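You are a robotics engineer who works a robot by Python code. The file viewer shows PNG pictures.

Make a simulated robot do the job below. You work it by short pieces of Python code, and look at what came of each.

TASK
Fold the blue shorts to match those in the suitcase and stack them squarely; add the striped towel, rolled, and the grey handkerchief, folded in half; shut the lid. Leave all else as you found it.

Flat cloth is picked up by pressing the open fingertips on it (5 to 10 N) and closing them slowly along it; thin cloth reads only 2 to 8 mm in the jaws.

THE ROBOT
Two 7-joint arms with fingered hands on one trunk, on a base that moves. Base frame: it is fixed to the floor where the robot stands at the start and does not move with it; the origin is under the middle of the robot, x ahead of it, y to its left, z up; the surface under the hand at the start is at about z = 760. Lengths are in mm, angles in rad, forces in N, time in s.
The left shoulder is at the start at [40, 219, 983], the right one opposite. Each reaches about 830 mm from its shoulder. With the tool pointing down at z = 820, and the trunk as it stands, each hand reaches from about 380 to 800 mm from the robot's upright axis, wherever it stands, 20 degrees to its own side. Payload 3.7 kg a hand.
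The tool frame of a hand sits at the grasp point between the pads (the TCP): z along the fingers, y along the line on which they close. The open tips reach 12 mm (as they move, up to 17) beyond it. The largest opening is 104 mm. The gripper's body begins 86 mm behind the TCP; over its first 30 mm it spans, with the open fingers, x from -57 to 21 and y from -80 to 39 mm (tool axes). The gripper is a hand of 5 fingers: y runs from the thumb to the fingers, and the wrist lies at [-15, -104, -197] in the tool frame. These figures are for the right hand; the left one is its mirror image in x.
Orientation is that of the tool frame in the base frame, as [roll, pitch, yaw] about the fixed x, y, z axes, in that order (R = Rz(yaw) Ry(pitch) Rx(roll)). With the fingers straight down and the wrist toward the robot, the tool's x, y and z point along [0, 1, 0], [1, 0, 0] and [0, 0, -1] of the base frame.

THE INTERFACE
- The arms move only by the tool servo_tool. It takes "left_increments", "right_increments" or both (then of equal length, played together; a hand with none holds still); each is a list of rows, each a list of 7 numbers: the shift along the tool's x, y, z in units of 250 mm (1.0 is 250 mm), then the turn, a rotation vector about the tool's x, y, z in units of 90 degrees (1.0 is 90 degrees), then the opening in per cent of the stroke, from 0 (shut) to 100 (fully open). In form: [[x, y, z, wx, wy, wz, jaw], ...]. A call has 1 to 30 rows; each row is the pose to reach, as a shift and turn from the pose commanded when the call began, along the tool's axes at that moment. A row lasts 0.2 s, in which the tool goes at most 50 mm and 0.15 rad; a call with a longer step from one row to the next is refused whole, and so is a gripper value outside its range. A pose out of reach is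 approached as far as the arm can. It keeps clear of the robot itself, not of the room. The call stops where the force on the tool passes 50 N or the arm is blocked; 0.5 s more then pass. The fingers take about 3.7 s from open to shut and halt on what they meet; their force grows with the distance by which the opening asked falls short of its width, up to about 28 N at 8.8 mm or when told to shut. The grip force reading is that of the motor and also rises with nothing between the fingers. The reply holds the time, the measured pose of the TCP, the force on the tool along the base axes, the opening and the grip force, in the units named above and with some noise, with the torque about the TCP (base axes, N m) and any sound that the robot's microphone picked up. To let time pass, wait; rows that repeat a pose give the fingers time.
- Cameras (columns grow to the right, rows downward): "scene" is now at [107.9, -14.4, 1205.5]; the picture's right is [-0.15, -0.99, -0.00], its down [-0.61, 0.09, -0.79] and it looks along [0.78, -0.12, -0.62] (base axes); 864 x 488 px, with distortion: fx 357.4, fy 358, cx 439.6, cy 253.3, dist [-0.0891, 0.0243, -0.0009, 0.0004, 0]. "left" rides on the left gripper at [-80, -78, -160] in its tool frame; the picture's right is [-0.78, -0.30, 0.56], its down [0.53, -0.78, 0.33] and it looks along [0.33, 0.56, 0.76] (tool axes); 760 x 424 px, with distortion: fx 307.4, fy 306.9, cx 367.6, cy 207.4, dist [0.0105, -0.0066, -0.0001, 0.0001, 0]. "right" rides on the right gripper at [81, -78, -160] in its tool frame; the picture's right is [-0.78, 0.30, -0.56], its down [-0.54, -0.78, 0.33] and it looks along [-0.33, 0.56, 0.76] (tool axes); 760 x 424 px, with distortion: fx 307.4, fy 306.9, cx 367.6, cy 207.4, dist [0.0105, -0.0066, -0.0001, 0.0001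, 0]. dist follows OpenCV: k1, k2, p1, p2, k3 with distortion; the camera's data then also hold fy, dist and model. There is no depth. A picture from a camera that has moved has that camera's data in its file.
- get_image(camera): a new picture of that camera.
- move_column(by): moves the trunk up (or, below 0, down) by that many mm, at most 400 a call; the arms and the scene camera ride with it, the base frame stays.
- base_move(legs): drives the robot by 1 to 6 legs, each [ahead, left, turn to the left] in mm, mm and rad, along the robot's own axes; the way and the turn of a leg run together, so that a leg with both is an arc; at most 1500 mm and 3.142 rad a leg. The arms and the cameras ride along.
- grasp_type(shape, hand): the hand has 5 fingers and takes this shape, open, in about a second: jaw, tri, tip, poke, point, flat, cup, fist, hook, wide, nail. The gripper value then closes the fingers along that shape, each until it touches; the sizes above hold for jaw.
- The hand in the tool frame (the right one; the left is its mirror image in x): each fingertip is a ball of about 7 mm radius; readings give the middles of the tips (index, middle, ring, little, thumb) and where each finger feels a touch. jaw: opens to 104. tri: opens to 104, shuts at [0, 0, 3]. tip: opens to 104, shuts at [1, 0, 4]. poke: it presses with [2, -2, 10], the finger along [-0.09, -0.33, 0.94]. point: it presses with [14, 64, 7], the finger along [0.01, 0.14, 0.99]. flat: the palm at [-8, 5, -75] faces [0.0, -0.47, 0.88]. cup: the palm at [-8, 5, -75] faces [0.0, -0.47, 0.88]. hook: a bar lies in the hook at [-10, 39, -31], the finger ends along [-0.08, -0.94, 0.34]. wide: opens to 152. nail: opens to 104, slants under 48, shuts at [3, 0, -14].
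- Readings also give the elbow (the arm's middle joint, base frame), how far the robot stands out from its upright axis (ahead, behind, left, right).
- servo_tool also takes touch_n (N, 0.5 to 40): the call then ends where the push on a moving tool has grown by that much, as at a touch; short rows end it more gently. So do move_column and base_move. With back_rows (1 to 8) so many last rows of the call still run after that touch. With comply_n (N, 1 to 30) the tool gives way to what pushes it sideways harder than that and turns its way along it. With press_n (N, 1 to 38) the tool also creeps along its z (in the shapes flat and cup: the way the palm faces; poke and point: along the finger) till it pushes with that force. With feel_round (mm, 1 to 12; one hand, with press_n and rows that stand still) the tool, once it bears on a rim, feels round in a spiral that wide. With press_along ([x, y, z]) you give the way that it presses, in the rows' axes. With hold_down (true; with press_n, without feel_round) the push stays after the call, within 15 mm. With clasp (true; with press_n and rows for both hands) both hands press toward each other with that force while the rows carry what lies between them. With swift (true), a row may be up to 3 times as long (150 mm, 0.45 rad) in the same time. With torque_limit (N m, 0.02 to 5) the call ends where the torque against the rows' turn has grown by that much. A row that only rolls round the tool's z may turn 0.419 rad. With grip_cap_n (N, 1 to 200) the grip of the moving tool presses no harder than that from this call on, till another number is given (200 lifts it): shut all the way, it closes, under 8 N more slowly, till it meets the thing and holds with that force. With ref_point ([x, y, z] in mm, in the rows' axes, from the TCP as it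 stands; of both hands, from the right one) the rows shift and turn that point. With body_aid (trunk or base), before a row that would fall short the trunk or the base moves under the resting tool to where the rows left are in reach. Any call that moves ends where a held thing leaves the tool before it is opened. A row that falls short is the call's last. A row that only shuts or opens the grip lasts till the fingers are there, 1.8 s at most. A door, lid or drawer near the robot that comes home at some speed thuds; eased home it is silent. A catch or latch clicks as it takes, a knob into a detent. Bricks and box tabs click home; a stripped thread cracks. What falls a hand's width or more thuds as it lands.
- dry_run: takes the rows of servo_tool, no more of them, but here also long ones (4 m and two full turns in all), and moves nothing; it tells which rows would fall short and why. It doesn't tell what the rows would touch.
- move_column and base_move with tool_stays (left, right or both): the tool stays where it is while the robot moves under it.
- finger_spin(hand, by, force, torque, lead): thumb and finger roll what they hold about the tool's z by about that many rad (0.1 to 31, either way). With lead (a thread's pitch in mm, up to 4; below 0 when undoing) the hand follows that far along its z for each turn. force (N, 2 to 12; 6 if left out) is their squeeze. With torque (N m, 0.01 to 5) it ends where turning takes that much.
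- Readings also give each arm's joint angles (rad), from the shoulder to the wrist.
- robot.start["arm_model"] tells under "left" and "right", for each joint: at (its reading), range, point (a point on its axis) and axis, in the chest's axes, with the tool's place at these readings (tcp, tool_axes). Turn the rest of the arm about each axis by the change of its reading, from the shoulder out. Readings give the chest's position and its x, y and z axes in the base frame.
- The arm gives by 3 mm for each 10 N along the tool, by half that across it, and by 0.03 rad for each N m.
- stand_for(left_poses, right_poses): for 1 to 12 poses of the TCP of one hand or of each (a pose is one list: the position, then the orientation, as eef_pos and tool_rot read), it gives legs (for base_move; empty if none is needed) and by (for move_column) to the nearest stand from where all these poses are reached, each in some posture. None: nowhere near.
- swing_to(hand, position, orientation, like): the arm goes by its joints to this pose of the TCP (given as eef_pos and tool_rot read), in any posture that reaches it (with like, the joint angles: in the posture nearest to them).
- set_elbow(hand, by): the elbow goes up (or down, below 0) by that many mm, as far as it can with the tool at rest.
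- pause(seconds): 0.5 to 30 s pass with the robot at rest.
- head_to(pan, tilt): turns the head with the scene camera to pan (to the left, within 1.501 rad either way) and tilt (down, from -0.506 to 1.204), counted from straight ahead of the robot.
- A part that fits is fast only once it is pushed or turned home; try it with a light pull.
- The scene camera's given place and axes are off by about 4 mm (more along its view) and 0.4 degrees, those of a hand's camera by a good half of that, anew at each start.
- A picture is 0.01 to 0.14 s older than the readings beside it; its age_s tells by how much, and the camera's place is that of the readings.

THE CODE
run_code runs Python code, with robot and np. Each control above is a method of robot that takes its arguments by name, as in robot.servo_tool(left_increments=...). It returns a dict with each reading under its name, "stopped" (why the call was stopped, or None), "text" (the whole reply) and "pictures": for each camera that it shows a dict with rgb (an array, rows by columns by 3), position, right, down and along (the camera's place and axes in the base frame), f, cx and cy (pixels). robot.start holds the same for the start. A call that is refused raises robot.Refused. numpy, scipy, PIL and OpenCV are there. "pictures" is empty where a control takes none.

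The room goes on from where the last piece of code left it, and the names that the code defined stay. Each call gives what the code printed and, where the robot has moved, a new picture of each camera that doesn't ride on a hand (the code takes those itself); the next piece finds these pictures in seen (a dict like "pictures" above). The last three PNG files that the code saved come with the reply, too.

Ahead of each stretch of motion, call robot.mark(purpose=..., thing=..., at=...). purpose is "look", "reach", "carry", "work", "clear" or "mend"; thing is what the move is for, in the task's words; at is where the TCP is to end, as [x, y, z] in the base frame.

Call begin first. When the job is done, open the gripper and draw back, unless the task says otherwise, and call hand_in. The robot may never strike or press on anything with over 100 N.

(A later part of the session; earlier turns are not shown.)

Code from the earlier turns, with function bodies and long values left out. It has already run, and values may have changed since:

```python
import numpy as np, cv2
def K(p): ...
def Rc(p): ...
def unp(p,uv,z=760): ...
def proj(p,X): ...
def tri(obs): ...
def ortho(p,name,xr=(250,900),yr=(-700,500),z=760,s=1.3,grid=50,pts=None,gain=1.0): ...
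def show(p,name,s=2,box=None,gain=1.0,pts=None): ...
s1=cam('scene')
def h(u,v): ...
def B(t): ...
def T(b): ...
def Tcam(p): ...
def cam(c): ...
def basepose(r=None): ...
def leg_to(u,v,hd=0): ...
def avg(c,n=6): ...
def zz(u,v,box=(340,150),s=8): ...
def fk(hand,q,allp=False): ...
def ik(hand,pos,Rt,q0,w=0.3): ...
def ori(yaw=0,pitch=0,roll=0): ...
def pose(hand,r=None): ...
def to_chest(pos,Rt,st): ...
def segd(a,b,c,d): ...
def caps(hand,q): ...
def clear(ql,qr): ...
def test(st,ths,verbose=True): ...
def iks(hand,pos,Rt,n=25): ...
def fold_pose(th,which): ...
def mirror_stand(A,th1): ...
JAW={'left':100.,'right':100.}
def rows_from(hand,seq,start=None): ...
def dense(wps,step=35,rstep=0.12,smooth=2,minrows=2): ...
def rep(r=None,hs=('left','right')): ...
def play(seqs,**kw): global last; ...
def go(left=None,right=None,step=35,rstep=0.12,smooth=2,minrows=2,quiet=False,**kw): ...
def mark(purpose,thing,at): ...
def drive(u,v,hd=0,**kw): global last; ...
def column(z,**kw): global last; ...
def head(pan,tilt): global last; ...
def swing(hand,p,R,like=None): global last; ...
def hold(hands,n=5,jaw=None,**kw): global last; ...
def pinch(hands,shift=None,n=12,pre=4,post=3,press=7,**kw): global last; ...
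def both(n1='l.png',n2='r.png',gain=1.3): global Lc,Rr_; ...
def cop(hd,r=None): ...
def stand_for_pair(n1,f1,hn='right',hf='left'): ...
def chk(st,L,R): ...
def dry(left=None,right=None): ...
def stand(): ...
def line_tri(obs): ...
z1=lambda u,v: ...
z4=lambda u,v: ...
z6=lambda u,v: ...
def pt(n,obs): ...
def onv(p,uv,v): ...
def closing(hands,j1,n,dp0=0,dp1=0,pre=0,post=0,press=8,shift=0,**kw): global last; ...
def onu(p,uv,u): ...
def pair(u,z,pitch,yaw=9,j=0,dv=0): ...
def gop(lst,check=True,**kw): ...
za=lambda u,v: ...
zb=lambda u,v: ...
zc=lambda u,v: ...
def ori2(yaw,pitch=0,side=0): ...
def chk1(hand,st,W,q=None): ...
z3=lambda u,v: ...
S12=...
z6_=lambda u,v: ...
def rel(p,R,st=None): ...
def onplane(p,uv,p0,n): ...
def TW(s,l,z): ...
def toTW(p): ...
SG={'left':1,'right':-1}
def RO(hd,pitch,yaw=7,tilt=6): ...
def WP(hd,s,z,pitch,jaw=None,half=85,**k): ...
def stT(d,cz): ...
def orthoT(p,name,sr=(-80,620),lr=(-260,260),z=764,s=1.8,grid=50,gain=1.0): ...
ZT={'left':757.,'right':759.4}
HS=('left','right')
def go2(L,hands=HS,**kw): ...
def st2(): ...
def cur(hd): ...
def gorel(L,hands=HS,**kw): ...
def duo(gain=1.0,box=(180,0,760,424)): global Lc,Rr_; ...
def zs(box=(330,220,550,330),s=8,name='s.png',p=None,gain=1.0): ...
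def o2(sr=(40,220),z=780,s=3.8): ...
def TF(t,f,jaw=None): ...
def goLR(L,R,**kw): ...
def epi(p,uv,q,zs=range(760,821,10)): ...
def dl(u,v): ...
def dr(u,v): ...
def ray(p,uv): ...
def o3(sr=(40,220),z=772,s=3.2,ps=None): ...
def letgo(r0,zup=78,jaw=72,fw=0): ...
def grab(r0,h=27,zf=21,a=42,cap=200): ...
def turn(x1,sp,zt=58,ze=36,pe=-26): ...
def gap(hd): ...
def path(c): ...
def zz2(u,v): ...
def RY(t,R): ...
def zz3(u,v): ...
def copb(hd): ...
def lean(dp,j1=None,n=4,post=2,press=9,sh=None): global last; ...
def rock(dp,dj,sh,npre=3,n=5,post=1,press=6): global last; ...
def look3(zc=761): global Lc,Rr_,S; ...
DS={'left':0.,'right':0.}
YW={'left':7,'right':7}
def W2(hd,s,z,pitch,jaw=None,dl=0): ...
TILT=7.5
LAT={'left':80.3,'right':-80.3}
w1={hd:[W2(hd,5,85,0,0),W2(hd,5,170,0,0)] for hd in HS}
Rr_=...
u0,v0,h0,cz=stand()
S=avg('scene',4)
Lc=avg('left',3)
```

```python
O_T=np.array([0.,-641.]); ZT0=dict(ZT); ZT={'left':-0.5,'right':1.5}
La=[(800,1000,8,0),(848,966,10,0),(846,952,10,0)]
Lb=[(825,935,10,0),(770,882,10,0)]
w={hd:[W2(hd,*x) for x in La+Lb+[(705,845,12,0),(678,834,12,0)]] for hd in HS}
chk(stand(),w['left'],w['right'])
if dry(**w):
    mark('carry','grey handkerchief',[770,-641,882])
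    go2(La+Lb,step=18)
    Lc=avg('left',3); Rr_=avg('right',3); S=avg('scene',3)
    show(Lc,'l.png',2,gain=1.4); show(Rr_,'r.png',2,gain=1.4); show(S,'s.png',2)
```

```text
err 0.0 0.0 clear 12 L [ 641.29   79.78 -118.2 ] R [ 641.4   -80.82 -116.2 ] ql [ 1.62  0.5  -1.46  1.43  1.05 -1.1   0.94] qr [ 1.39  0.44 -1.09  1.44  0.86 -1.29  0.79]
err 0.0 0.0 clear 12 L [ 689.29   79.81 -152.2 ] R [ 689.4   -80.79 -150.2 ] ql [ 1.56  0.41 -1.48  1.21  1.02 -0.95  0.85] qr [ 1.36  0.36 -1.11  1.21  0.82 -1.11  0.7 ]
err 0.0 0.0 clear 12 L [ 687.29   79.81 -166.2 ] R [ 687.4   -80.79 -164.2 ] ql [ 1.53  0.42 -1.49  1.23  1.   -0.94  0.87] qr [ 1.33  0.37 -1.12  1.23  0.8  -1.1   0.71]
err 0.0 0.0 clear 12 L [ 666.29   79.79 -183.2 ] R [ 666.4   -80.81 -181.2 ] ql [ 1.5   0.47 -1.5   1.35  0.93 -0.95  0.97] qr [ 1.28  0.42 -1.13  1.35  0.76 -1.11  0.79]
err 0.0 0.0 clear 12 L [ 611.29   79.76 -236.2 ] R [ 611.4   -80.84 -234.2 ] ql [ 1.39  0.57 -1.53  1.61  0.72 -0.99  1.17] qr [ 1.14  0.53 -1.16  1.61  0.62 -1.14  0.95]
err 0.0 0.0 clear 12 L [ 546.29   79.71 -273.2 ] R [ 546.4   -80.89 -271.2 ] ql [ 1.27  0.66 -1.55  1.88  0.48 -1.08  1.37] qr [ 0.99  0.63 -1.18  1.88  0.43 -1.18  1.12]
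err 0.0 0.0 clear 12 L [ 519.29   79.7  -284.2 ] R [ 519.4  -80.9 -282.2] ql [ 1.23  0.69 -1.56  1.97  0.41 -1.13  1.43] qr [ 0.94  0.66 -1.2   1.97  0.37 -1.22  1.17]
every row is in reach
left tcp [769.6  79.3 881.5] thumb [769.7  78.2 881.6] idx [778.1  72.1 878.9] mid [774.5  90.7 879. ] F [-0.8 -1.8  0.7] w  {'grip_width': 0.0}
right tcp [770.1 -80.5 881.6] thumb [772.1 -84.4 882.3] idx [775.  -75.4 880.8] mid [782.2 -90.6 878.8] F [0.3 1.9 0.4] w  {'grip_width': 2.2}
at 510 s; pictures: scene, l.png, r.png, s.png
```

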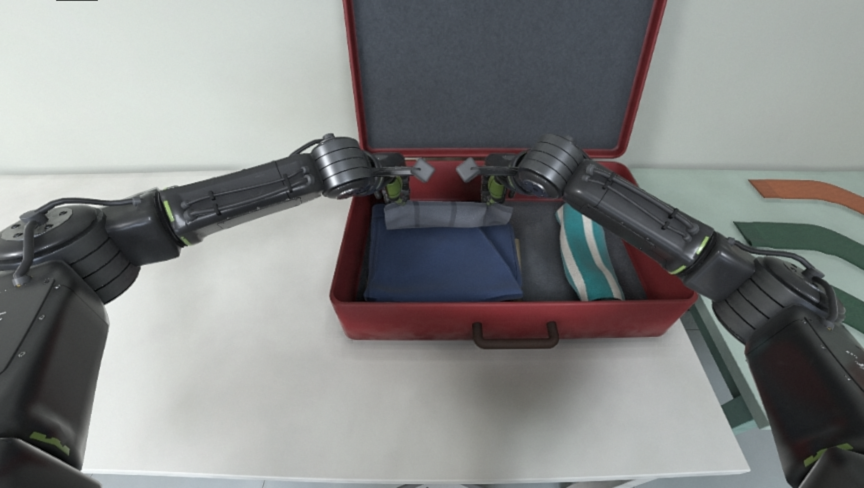

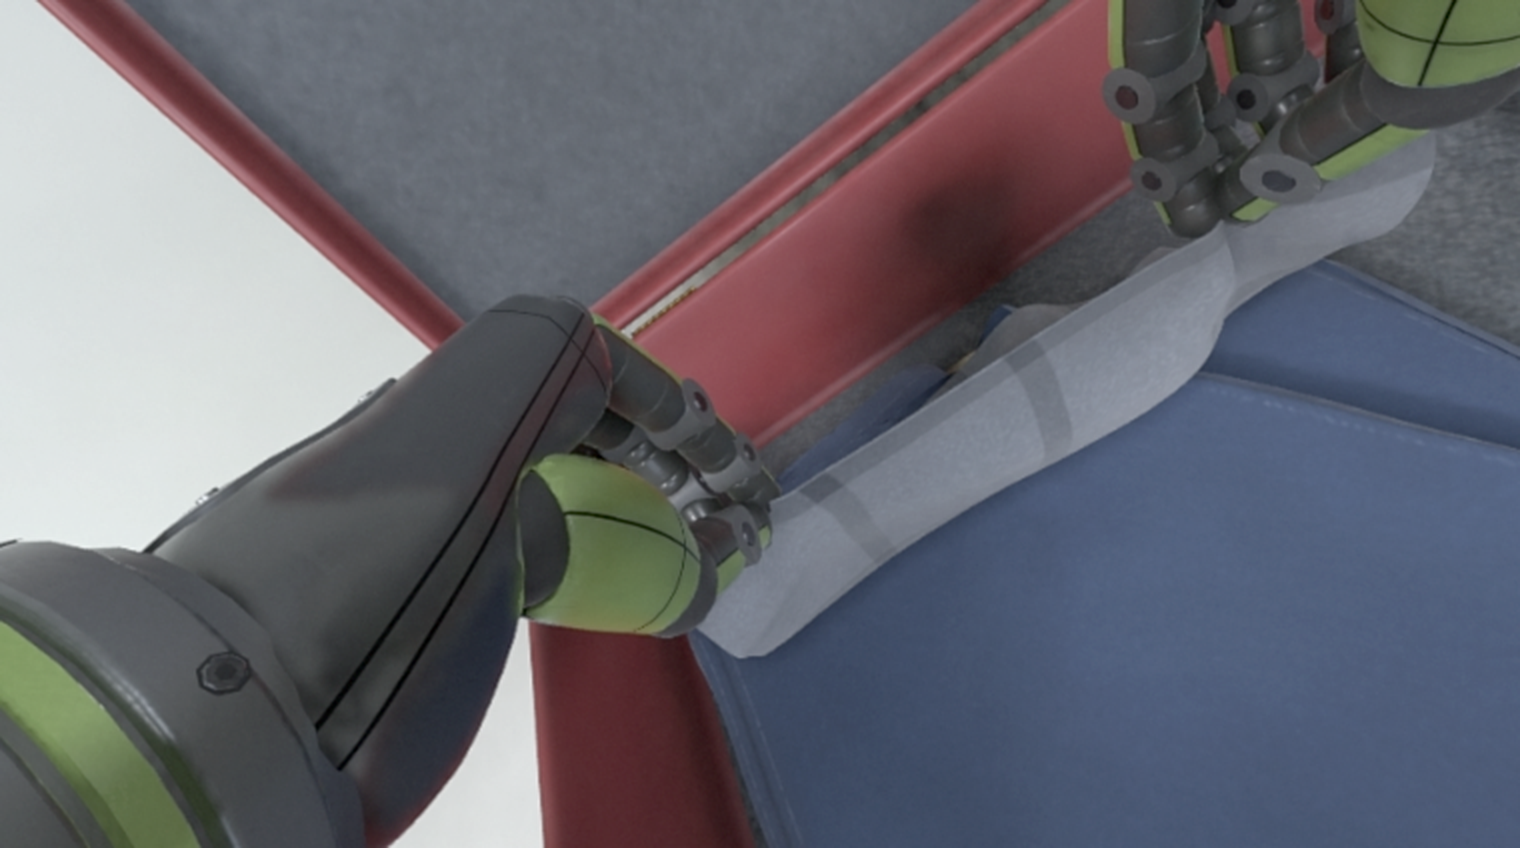

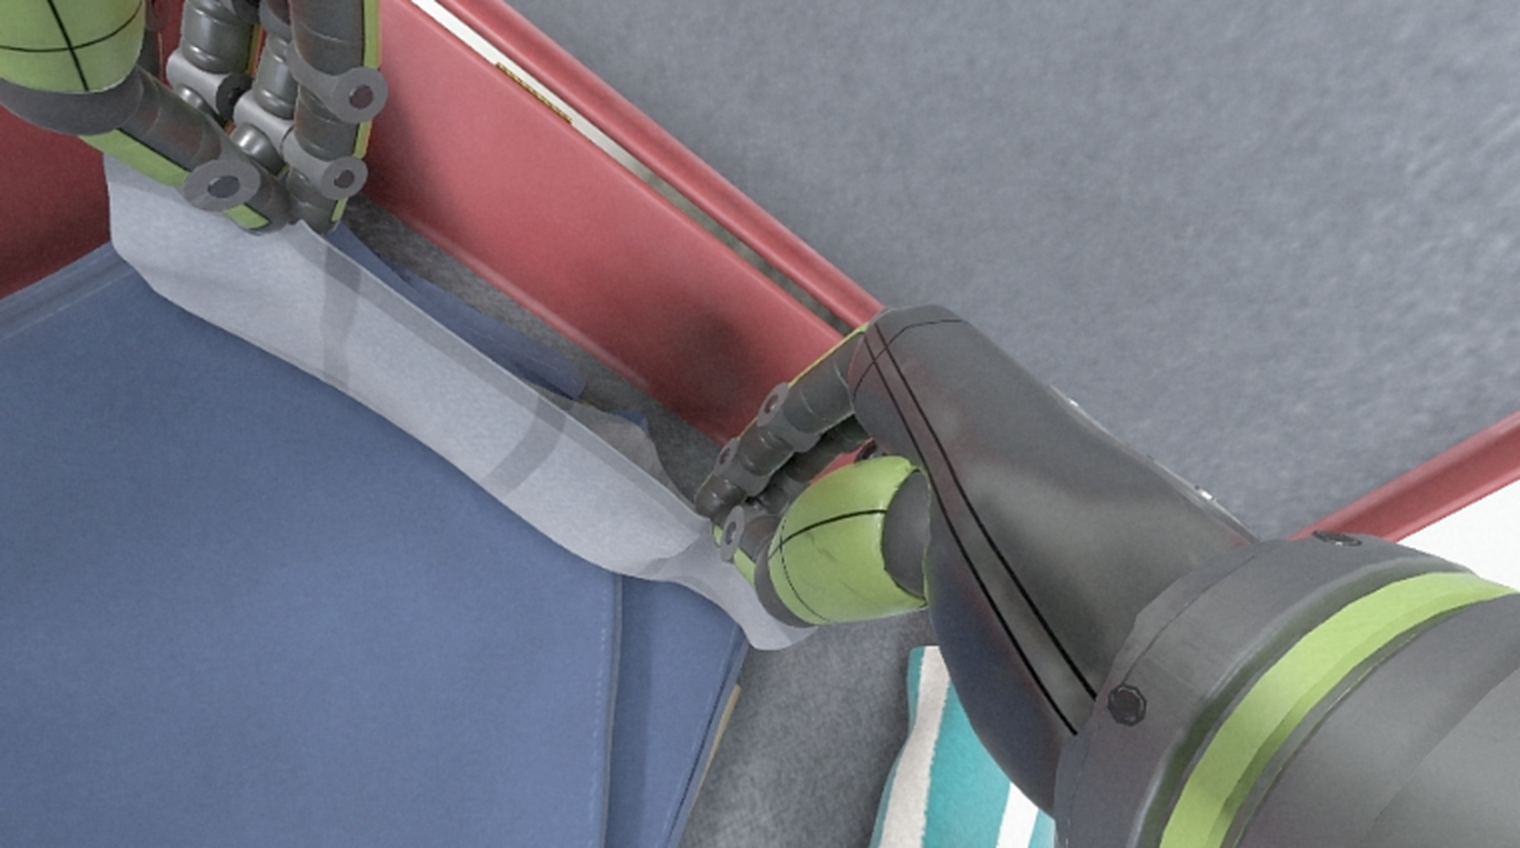

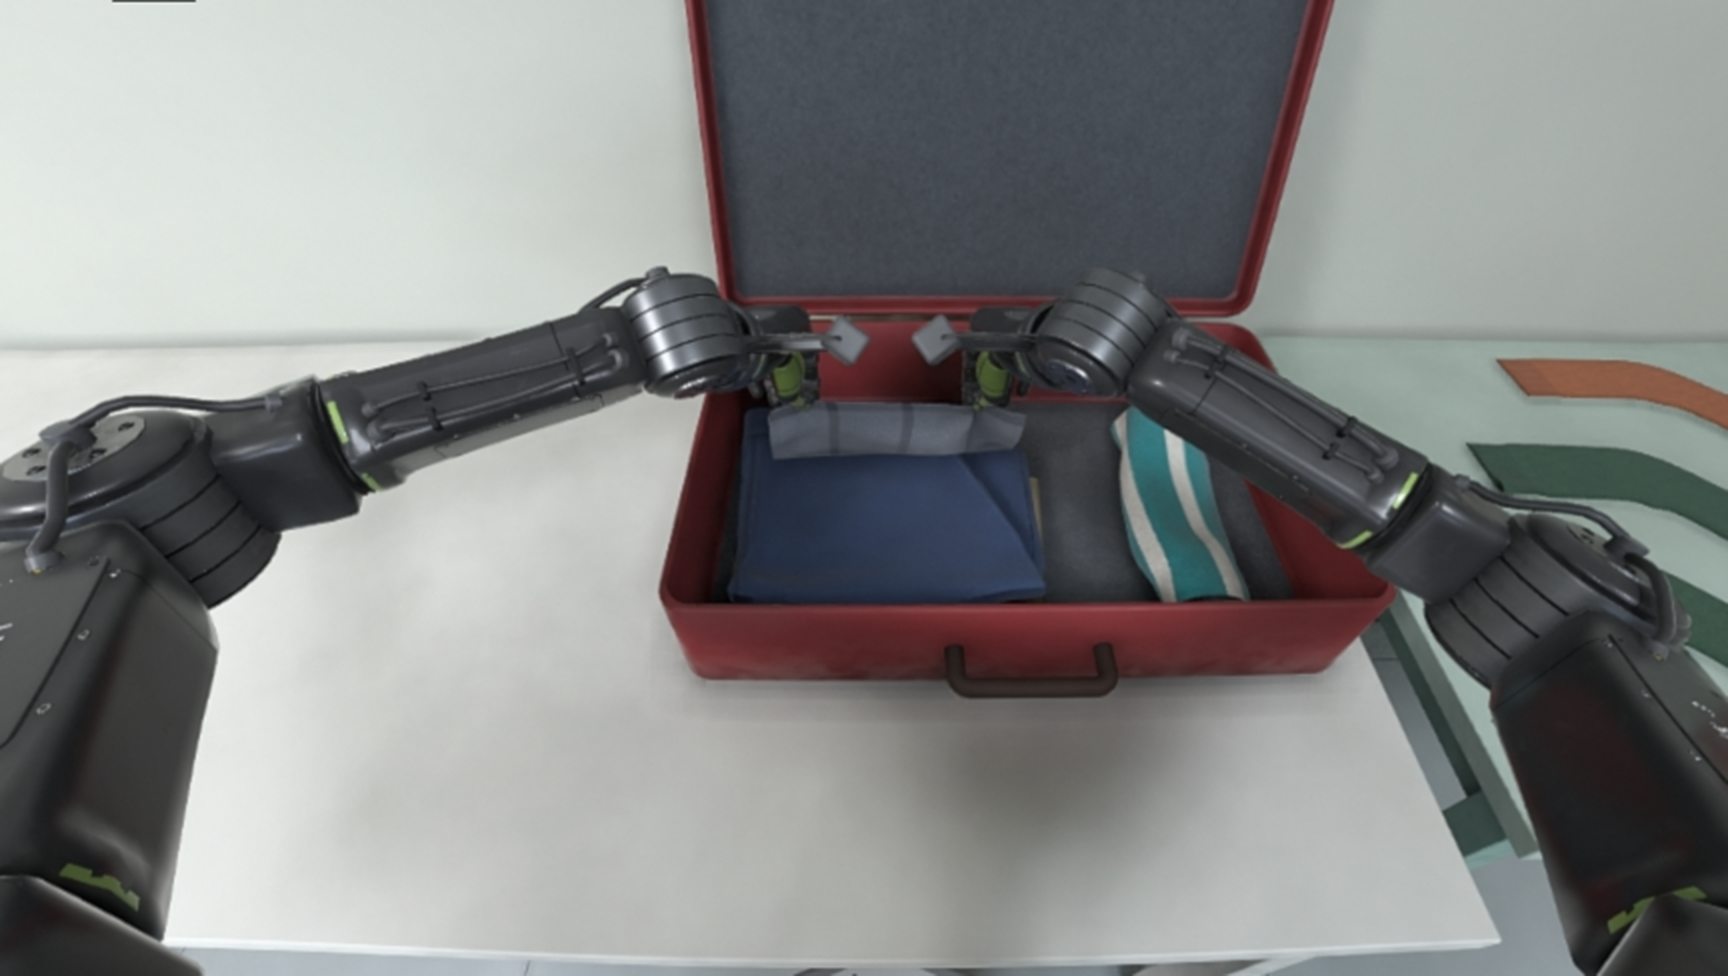

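```python
mark('carry','grey handkerchief',[676,-641,835])
go2([(712,849,12,0),(676,835,12,0)],step=14)
Lc=avg('left',3); Rr_=avg('right',3); S=avg('scene',3)
show(Lc,'l.png',2,gain=1.4); show(Rr_,'r.png',2,gain=1.4); show(S,'s.png',4,box=(320,150,600,330),gain=1.3)
```

```text
left tcp [676.3  80.1 835.3] thumb [676.4  79.  835.4] idx [685.   72.9 833.1] mid [681.2  91.5 833.1] F [-0.8 -3.1  0.9] w  {'grip_width': 0.0}
right tcp [675.6 -80.2 834.6] thumb [677.5 -84.  835.4] idx [680.5 -75.  834. ] mid [687.8 -90.2 832.2] F [-0.   3.4  0. ] w  {'grip_width': 2.2}
at 512 s; pictures: scene, l.png, r.png, s.png
```

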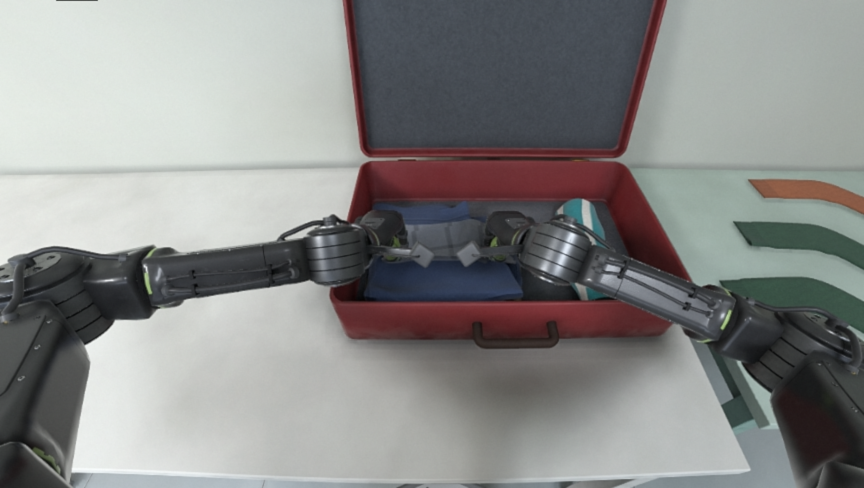

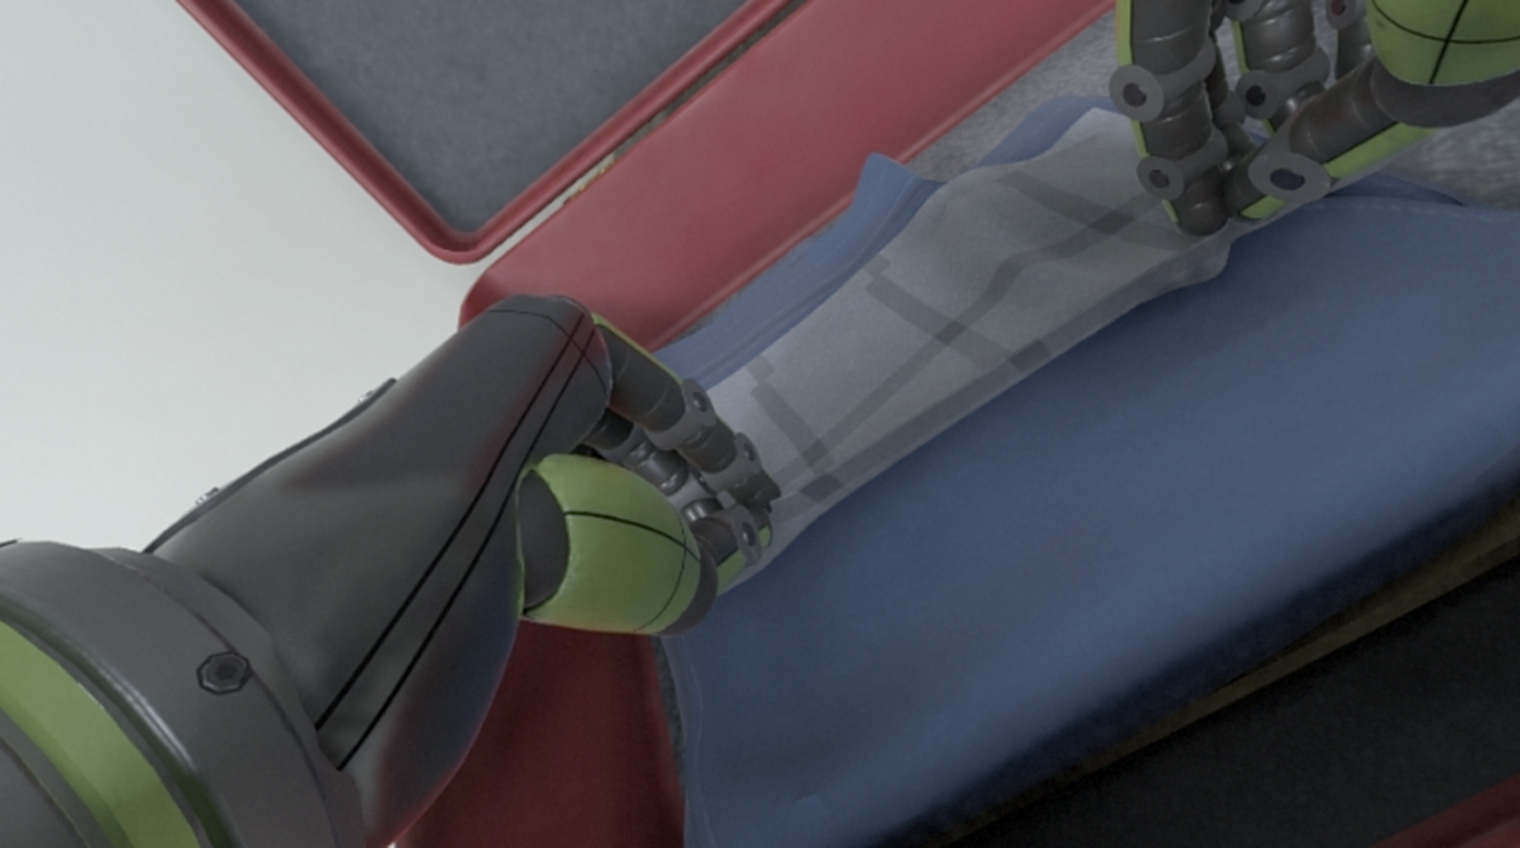

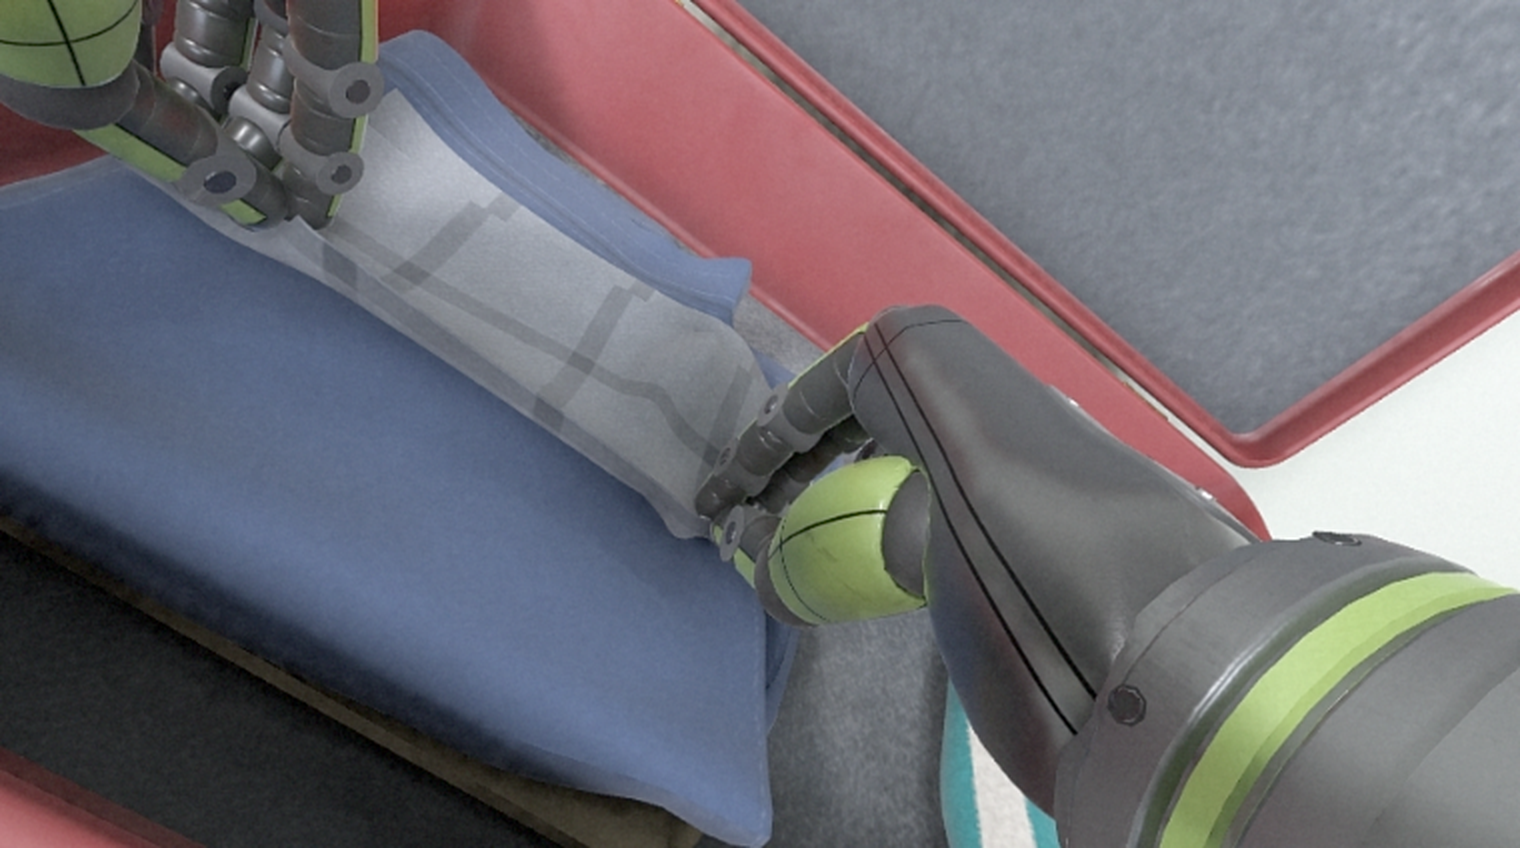

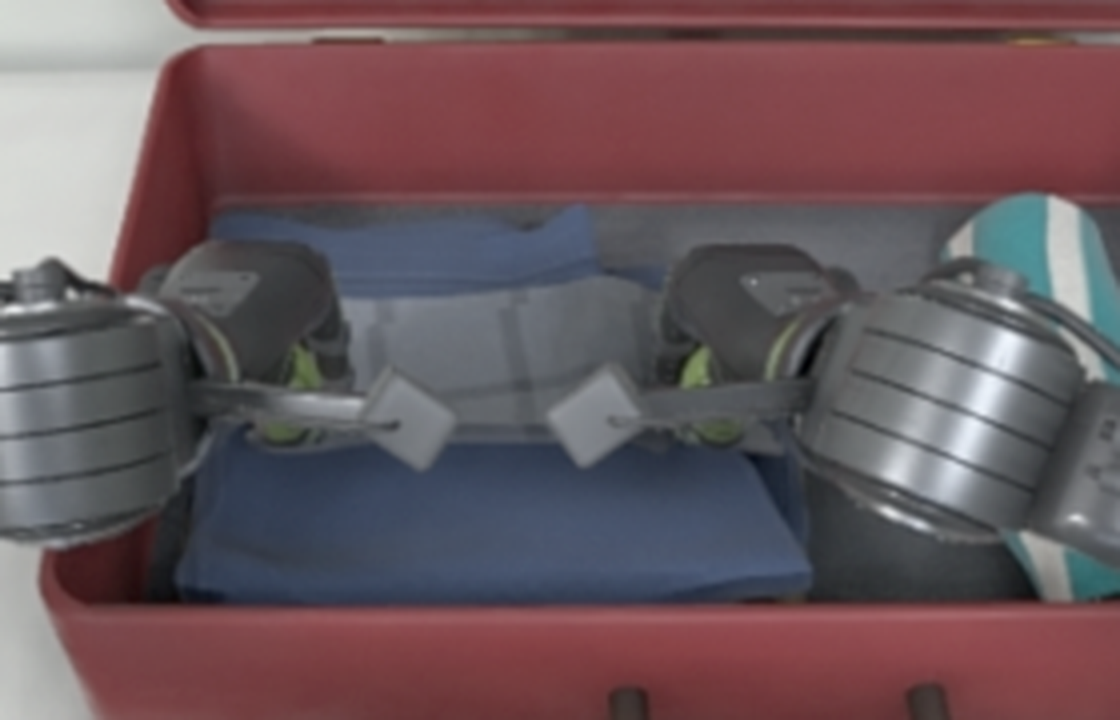

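```python
mark('clear','grey handkerchief',[668,-641,960])
go2([(673,832,12,0)],step=6,smooth=0,minrows=1)
hold(HS,1,jaw=22)
go2([(672,850,12,24),(668,900,12,30),(668,960,12,40,12)],step=16)
Lc=avg('left',4); Rr_=avg('right',4); S=avg('scene',4)
ortho(Lc,'l.png',(570,910),(-830,-470),806,2.6,25,gain=1.4); ortho(Rr_,'r.png',(570,910),(-830,-470),806,2.6,25,gain=1.4); show(S,'s.png',4,box=(320,150,700,330),gain=1.3)
```

```text
left tcp [672.9  80.2 831.7] thumb [672.9  79.1 831.8] idx [681.5  73.1 829.4] mid [677.7  91.7 829.4] F [-0.4 -3.4  0.7] w  {'grip_width': 0.0}
right tcp [673.1 -79.8 832.1] thumb [675.1 -83.7 832.9] idx [678.  -74.7 831.5] mid [685.4 -89.9 829.8] F [ 0.   3.3 -0.2] w  {'grip_width': 2.2}
left p [ 672.81 -560.56  831.1 ] z [ 20. -13. -97.] y [ 97. -12.  22.] F [-0.78 -0.49  0.8 ] w 24.0 gf 0.1 elb [ 441. -231. 1032.] q [ 1.23  0.7  -1.57  2.    0.4  -1.15  1.45]
right p [ 673.62 -721.63  834.  ] z [ 21.  12. -97.] y [97. 12. 23.] F [-0.12 -0.26  0.1 ] w 22.7 gf 0.1 elb [  410. -1039.   966.] q [ 0.92  0.67 -1.2   2.    0.35 -1.23  1.18]
left_mean force: [-1.12, -0.94, 0.68]
right_mean force: [0.22, 1.01, -0.19]
left joints allow a turn about the tool's z of: [0.873, -1.92]
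right joints allow a turn about the tool's z of: [1.047, -3.84]
left tcp [668.   92.3 960.5] thumb [640.1  95.1 951.4] idx [693.6  83.2 963.5] mid [697.8  98.9 961.9] F [-0.9  0.   0.4] w  {'grip_width': 41.3}
right tcp [668.2 -92.9 960.6] thumb [641.2 -95.4 951.6] idx [694.3 -83.5 963.2] mid [ 698.5 -100.6  962. ] F [ 0.2  0.3 -0.3] w  {'grip_width': 40.2}
at 517 s; pictures: scene, l.png, r.png, s.png
```

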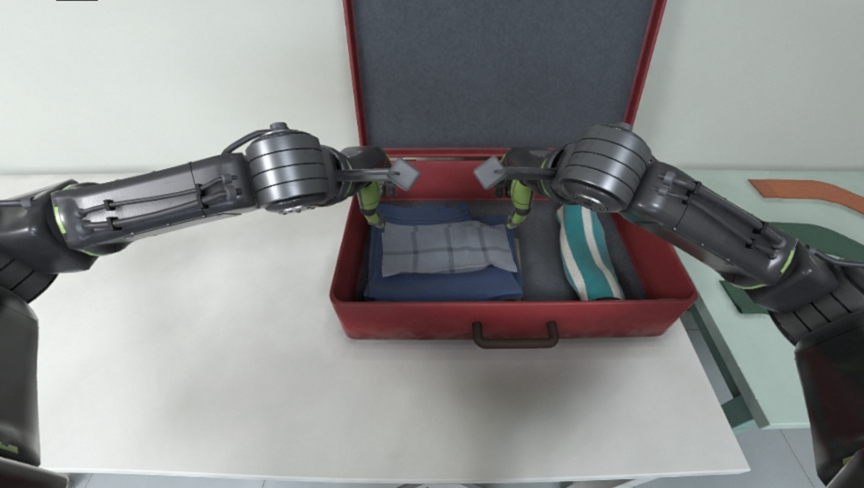

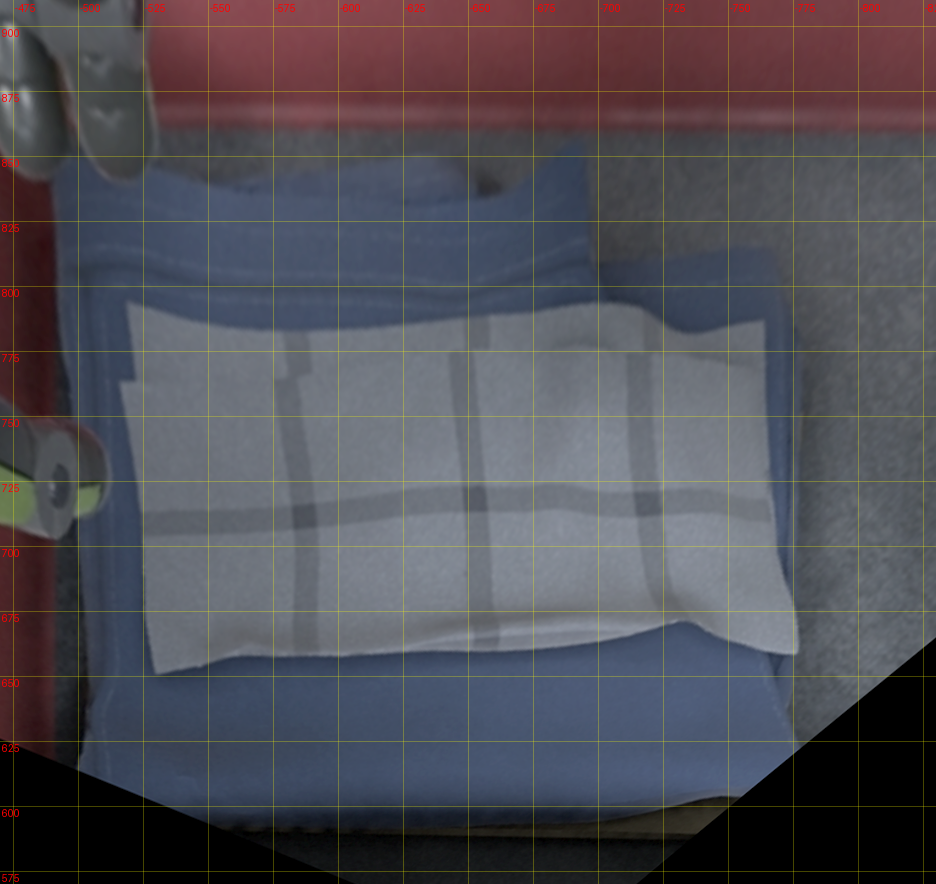

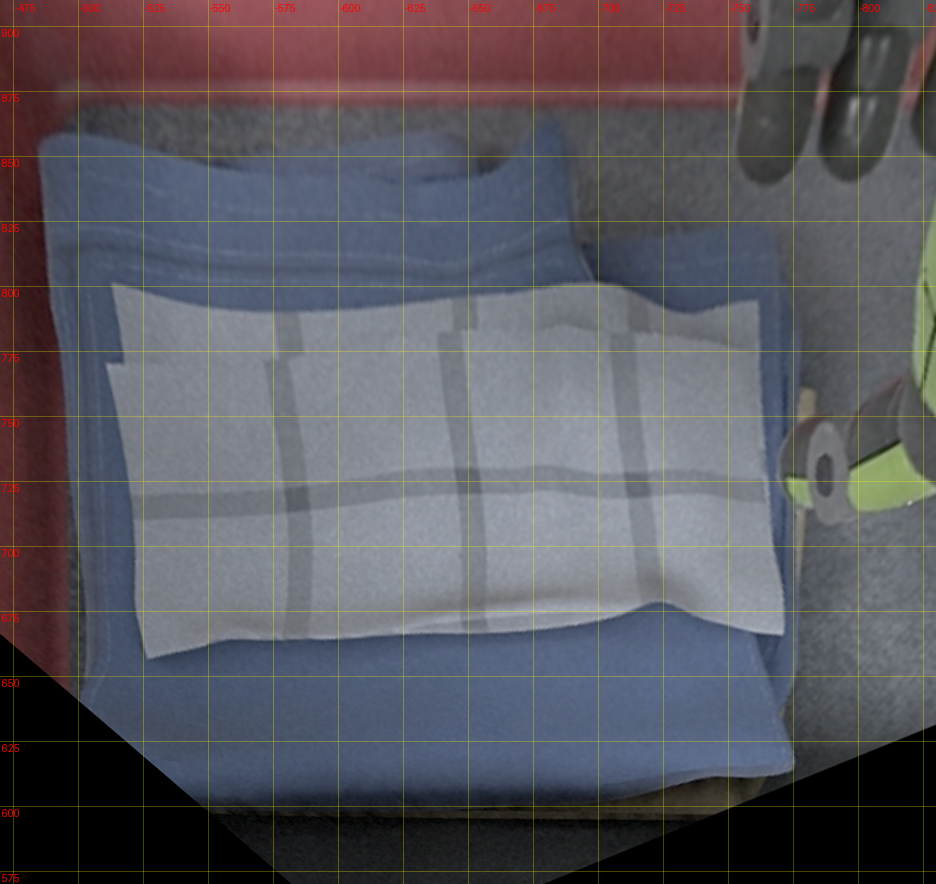

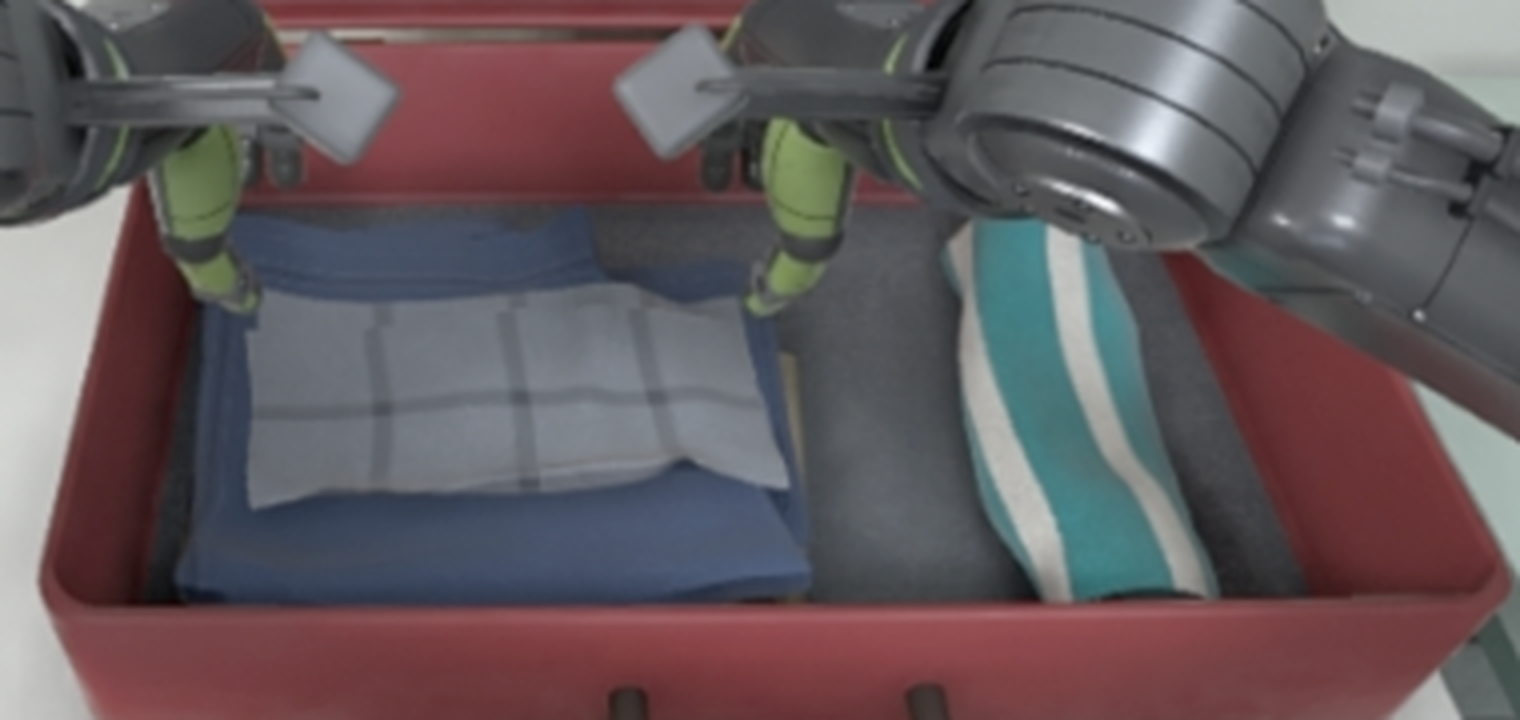

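```python
mark('look','lid',[980,-760,1100])
head(-0.15,0.35)
SL=avg('scene',6); show(SL,'s.png',2,gain=1.1)
Lc=avg('left',4); Rr_=avg('right',4); show(Lc,'l.png',2,gain=1.2); show(Rr_,'r.png',2,gain=1.2)
print(T(SL['position']))
```

```text
[ 476.79 -523.   1369.6 ]
at 518 s; pictures: scene, s.png, l.png, r.png
```

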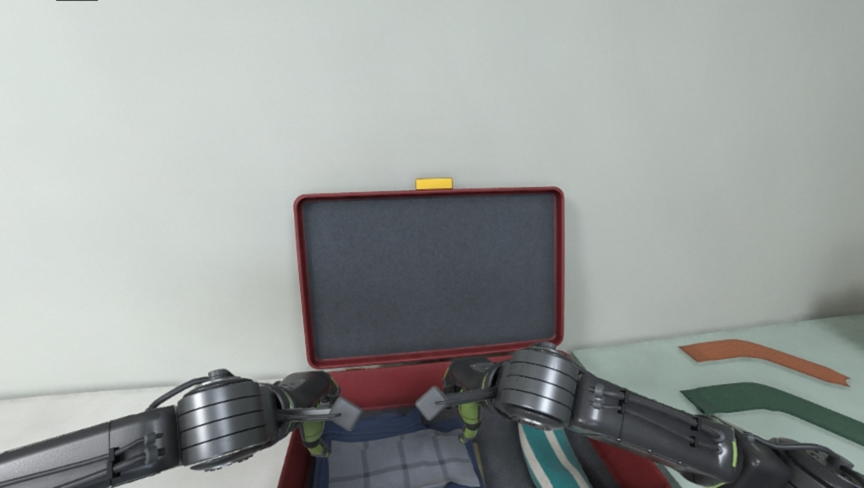

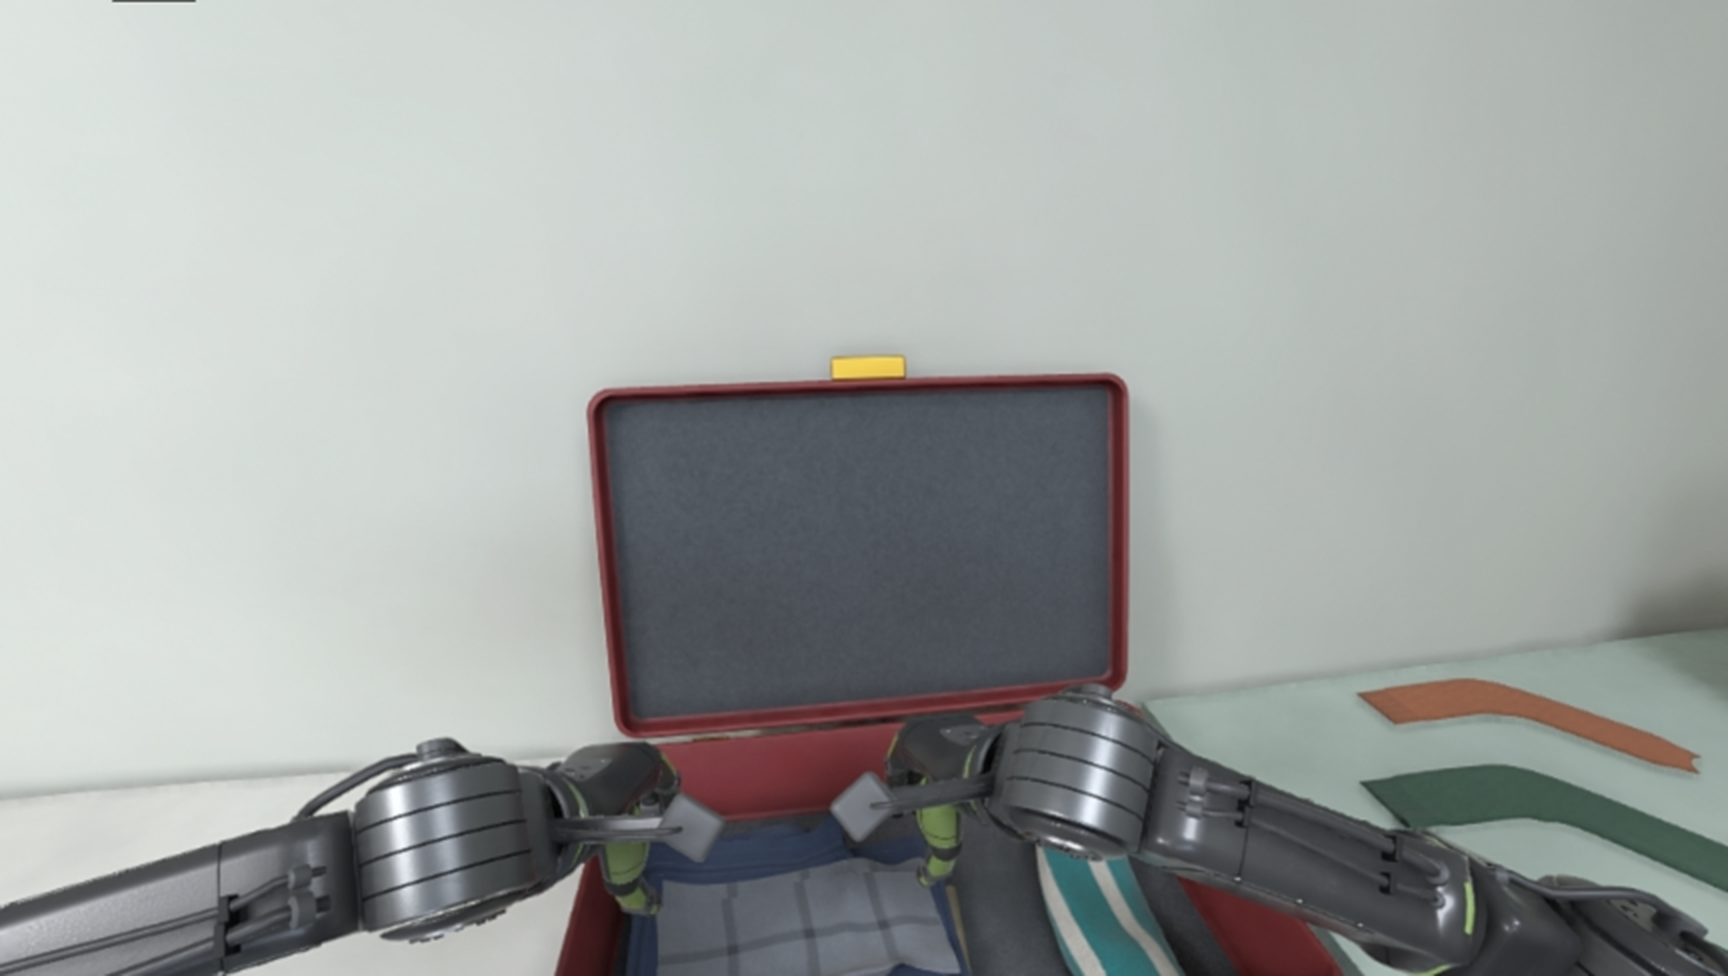

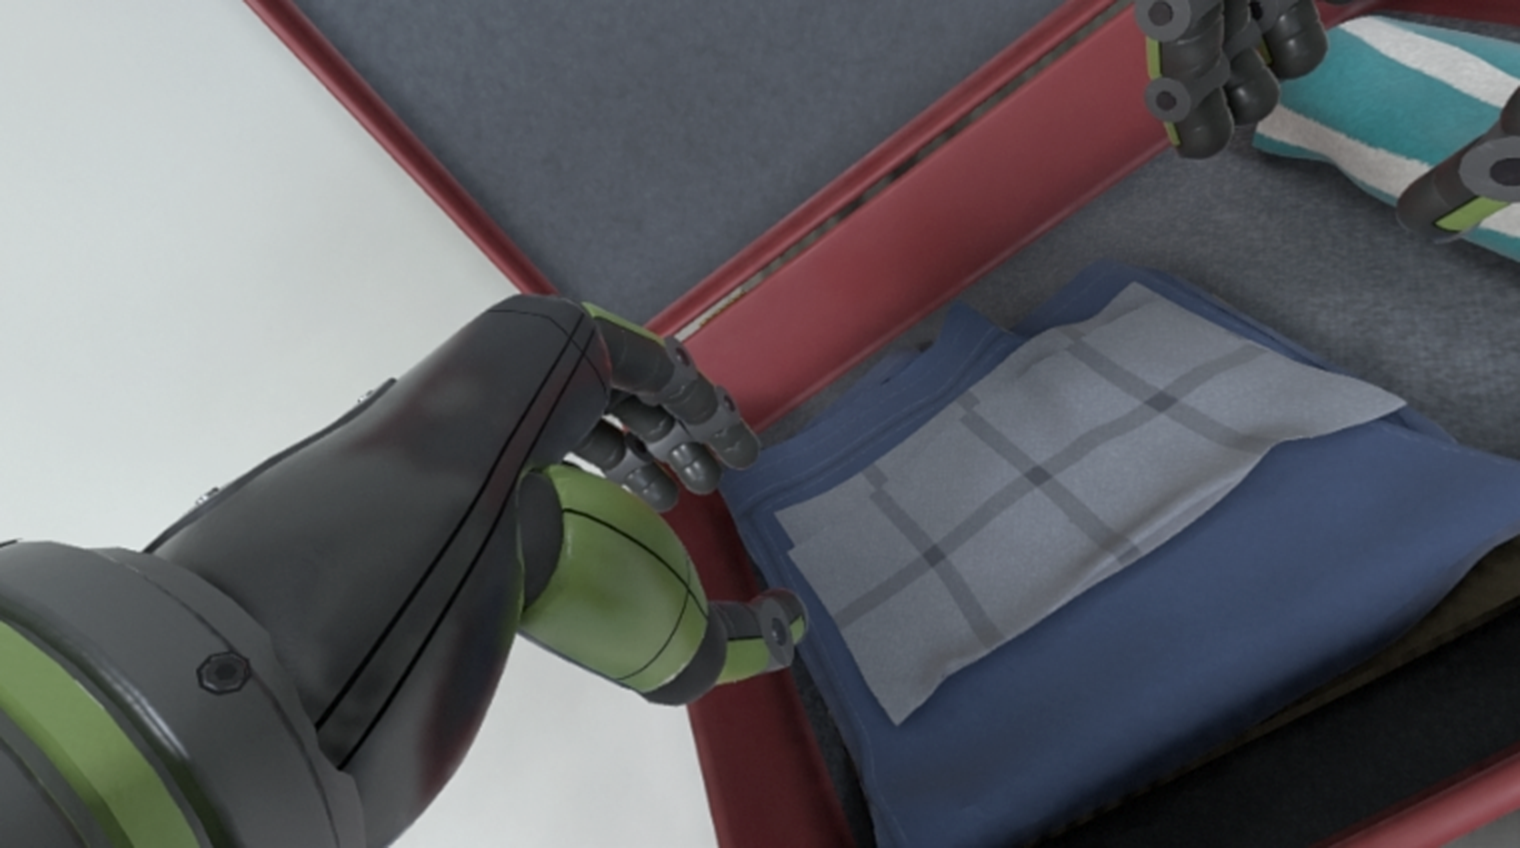

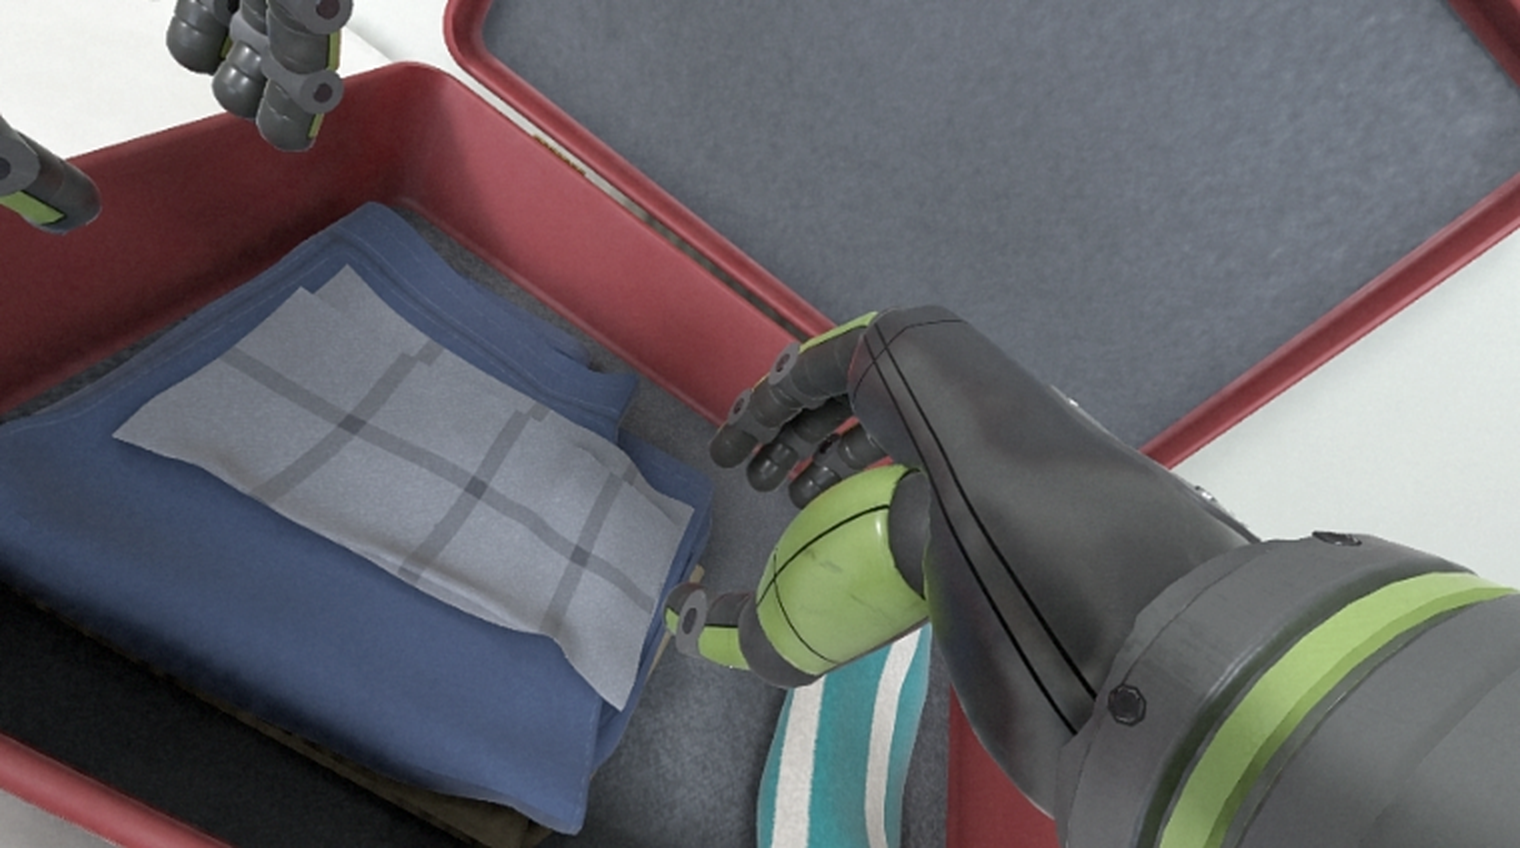

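```python
for k in ['SL','S12','S11','s1','S1','S7','S2','S6','S10']:
    p=globals()[k]; print(k,np.array(p['position']).round(),proj(p,np.array([1030,-470,1215.])).round(),proj(p,np.array([1070,-765,1240.])).round())
show(SL,'a.png',5,box=(280,160,590,380),gain=1.1)
show(S12,'b.png',5,box=(680,180,864,400),gain=1.1)
show(s1,'c.png',2,gain=1.1)
```

```text
SL [ 275. -652. 1370.] [[296. 204.]] [[435. 184.]]
S12 [ 277.   18. 1468.] [[747. 209.]] [[902. 201.]]
S11 [ 276.   18. 1468.] [[747. 209.]] [[901. 201.]]
s1 [  74.  -75. 1215.] [[194.  46.]] [[294.  32.]]
S1 [  95.  -46. 1215.] [[364.  40.]] [[451.  29.]]
S7 [ 266. -642. 1438.] [[351.  32.]] [[502.  12.]]
S2 [ 143. -372. 1415.] [[292. -15.]] [[418. -51.]]
S6 [ 251. -217. 1218.] [[ 519. -124.]] [[ 678. -144.]]
S10 [ 276.  244. 1468.] [[643. 173.]] [[719. 156.]]
at 518 s; pictures: a.png, b.png, c.png
```

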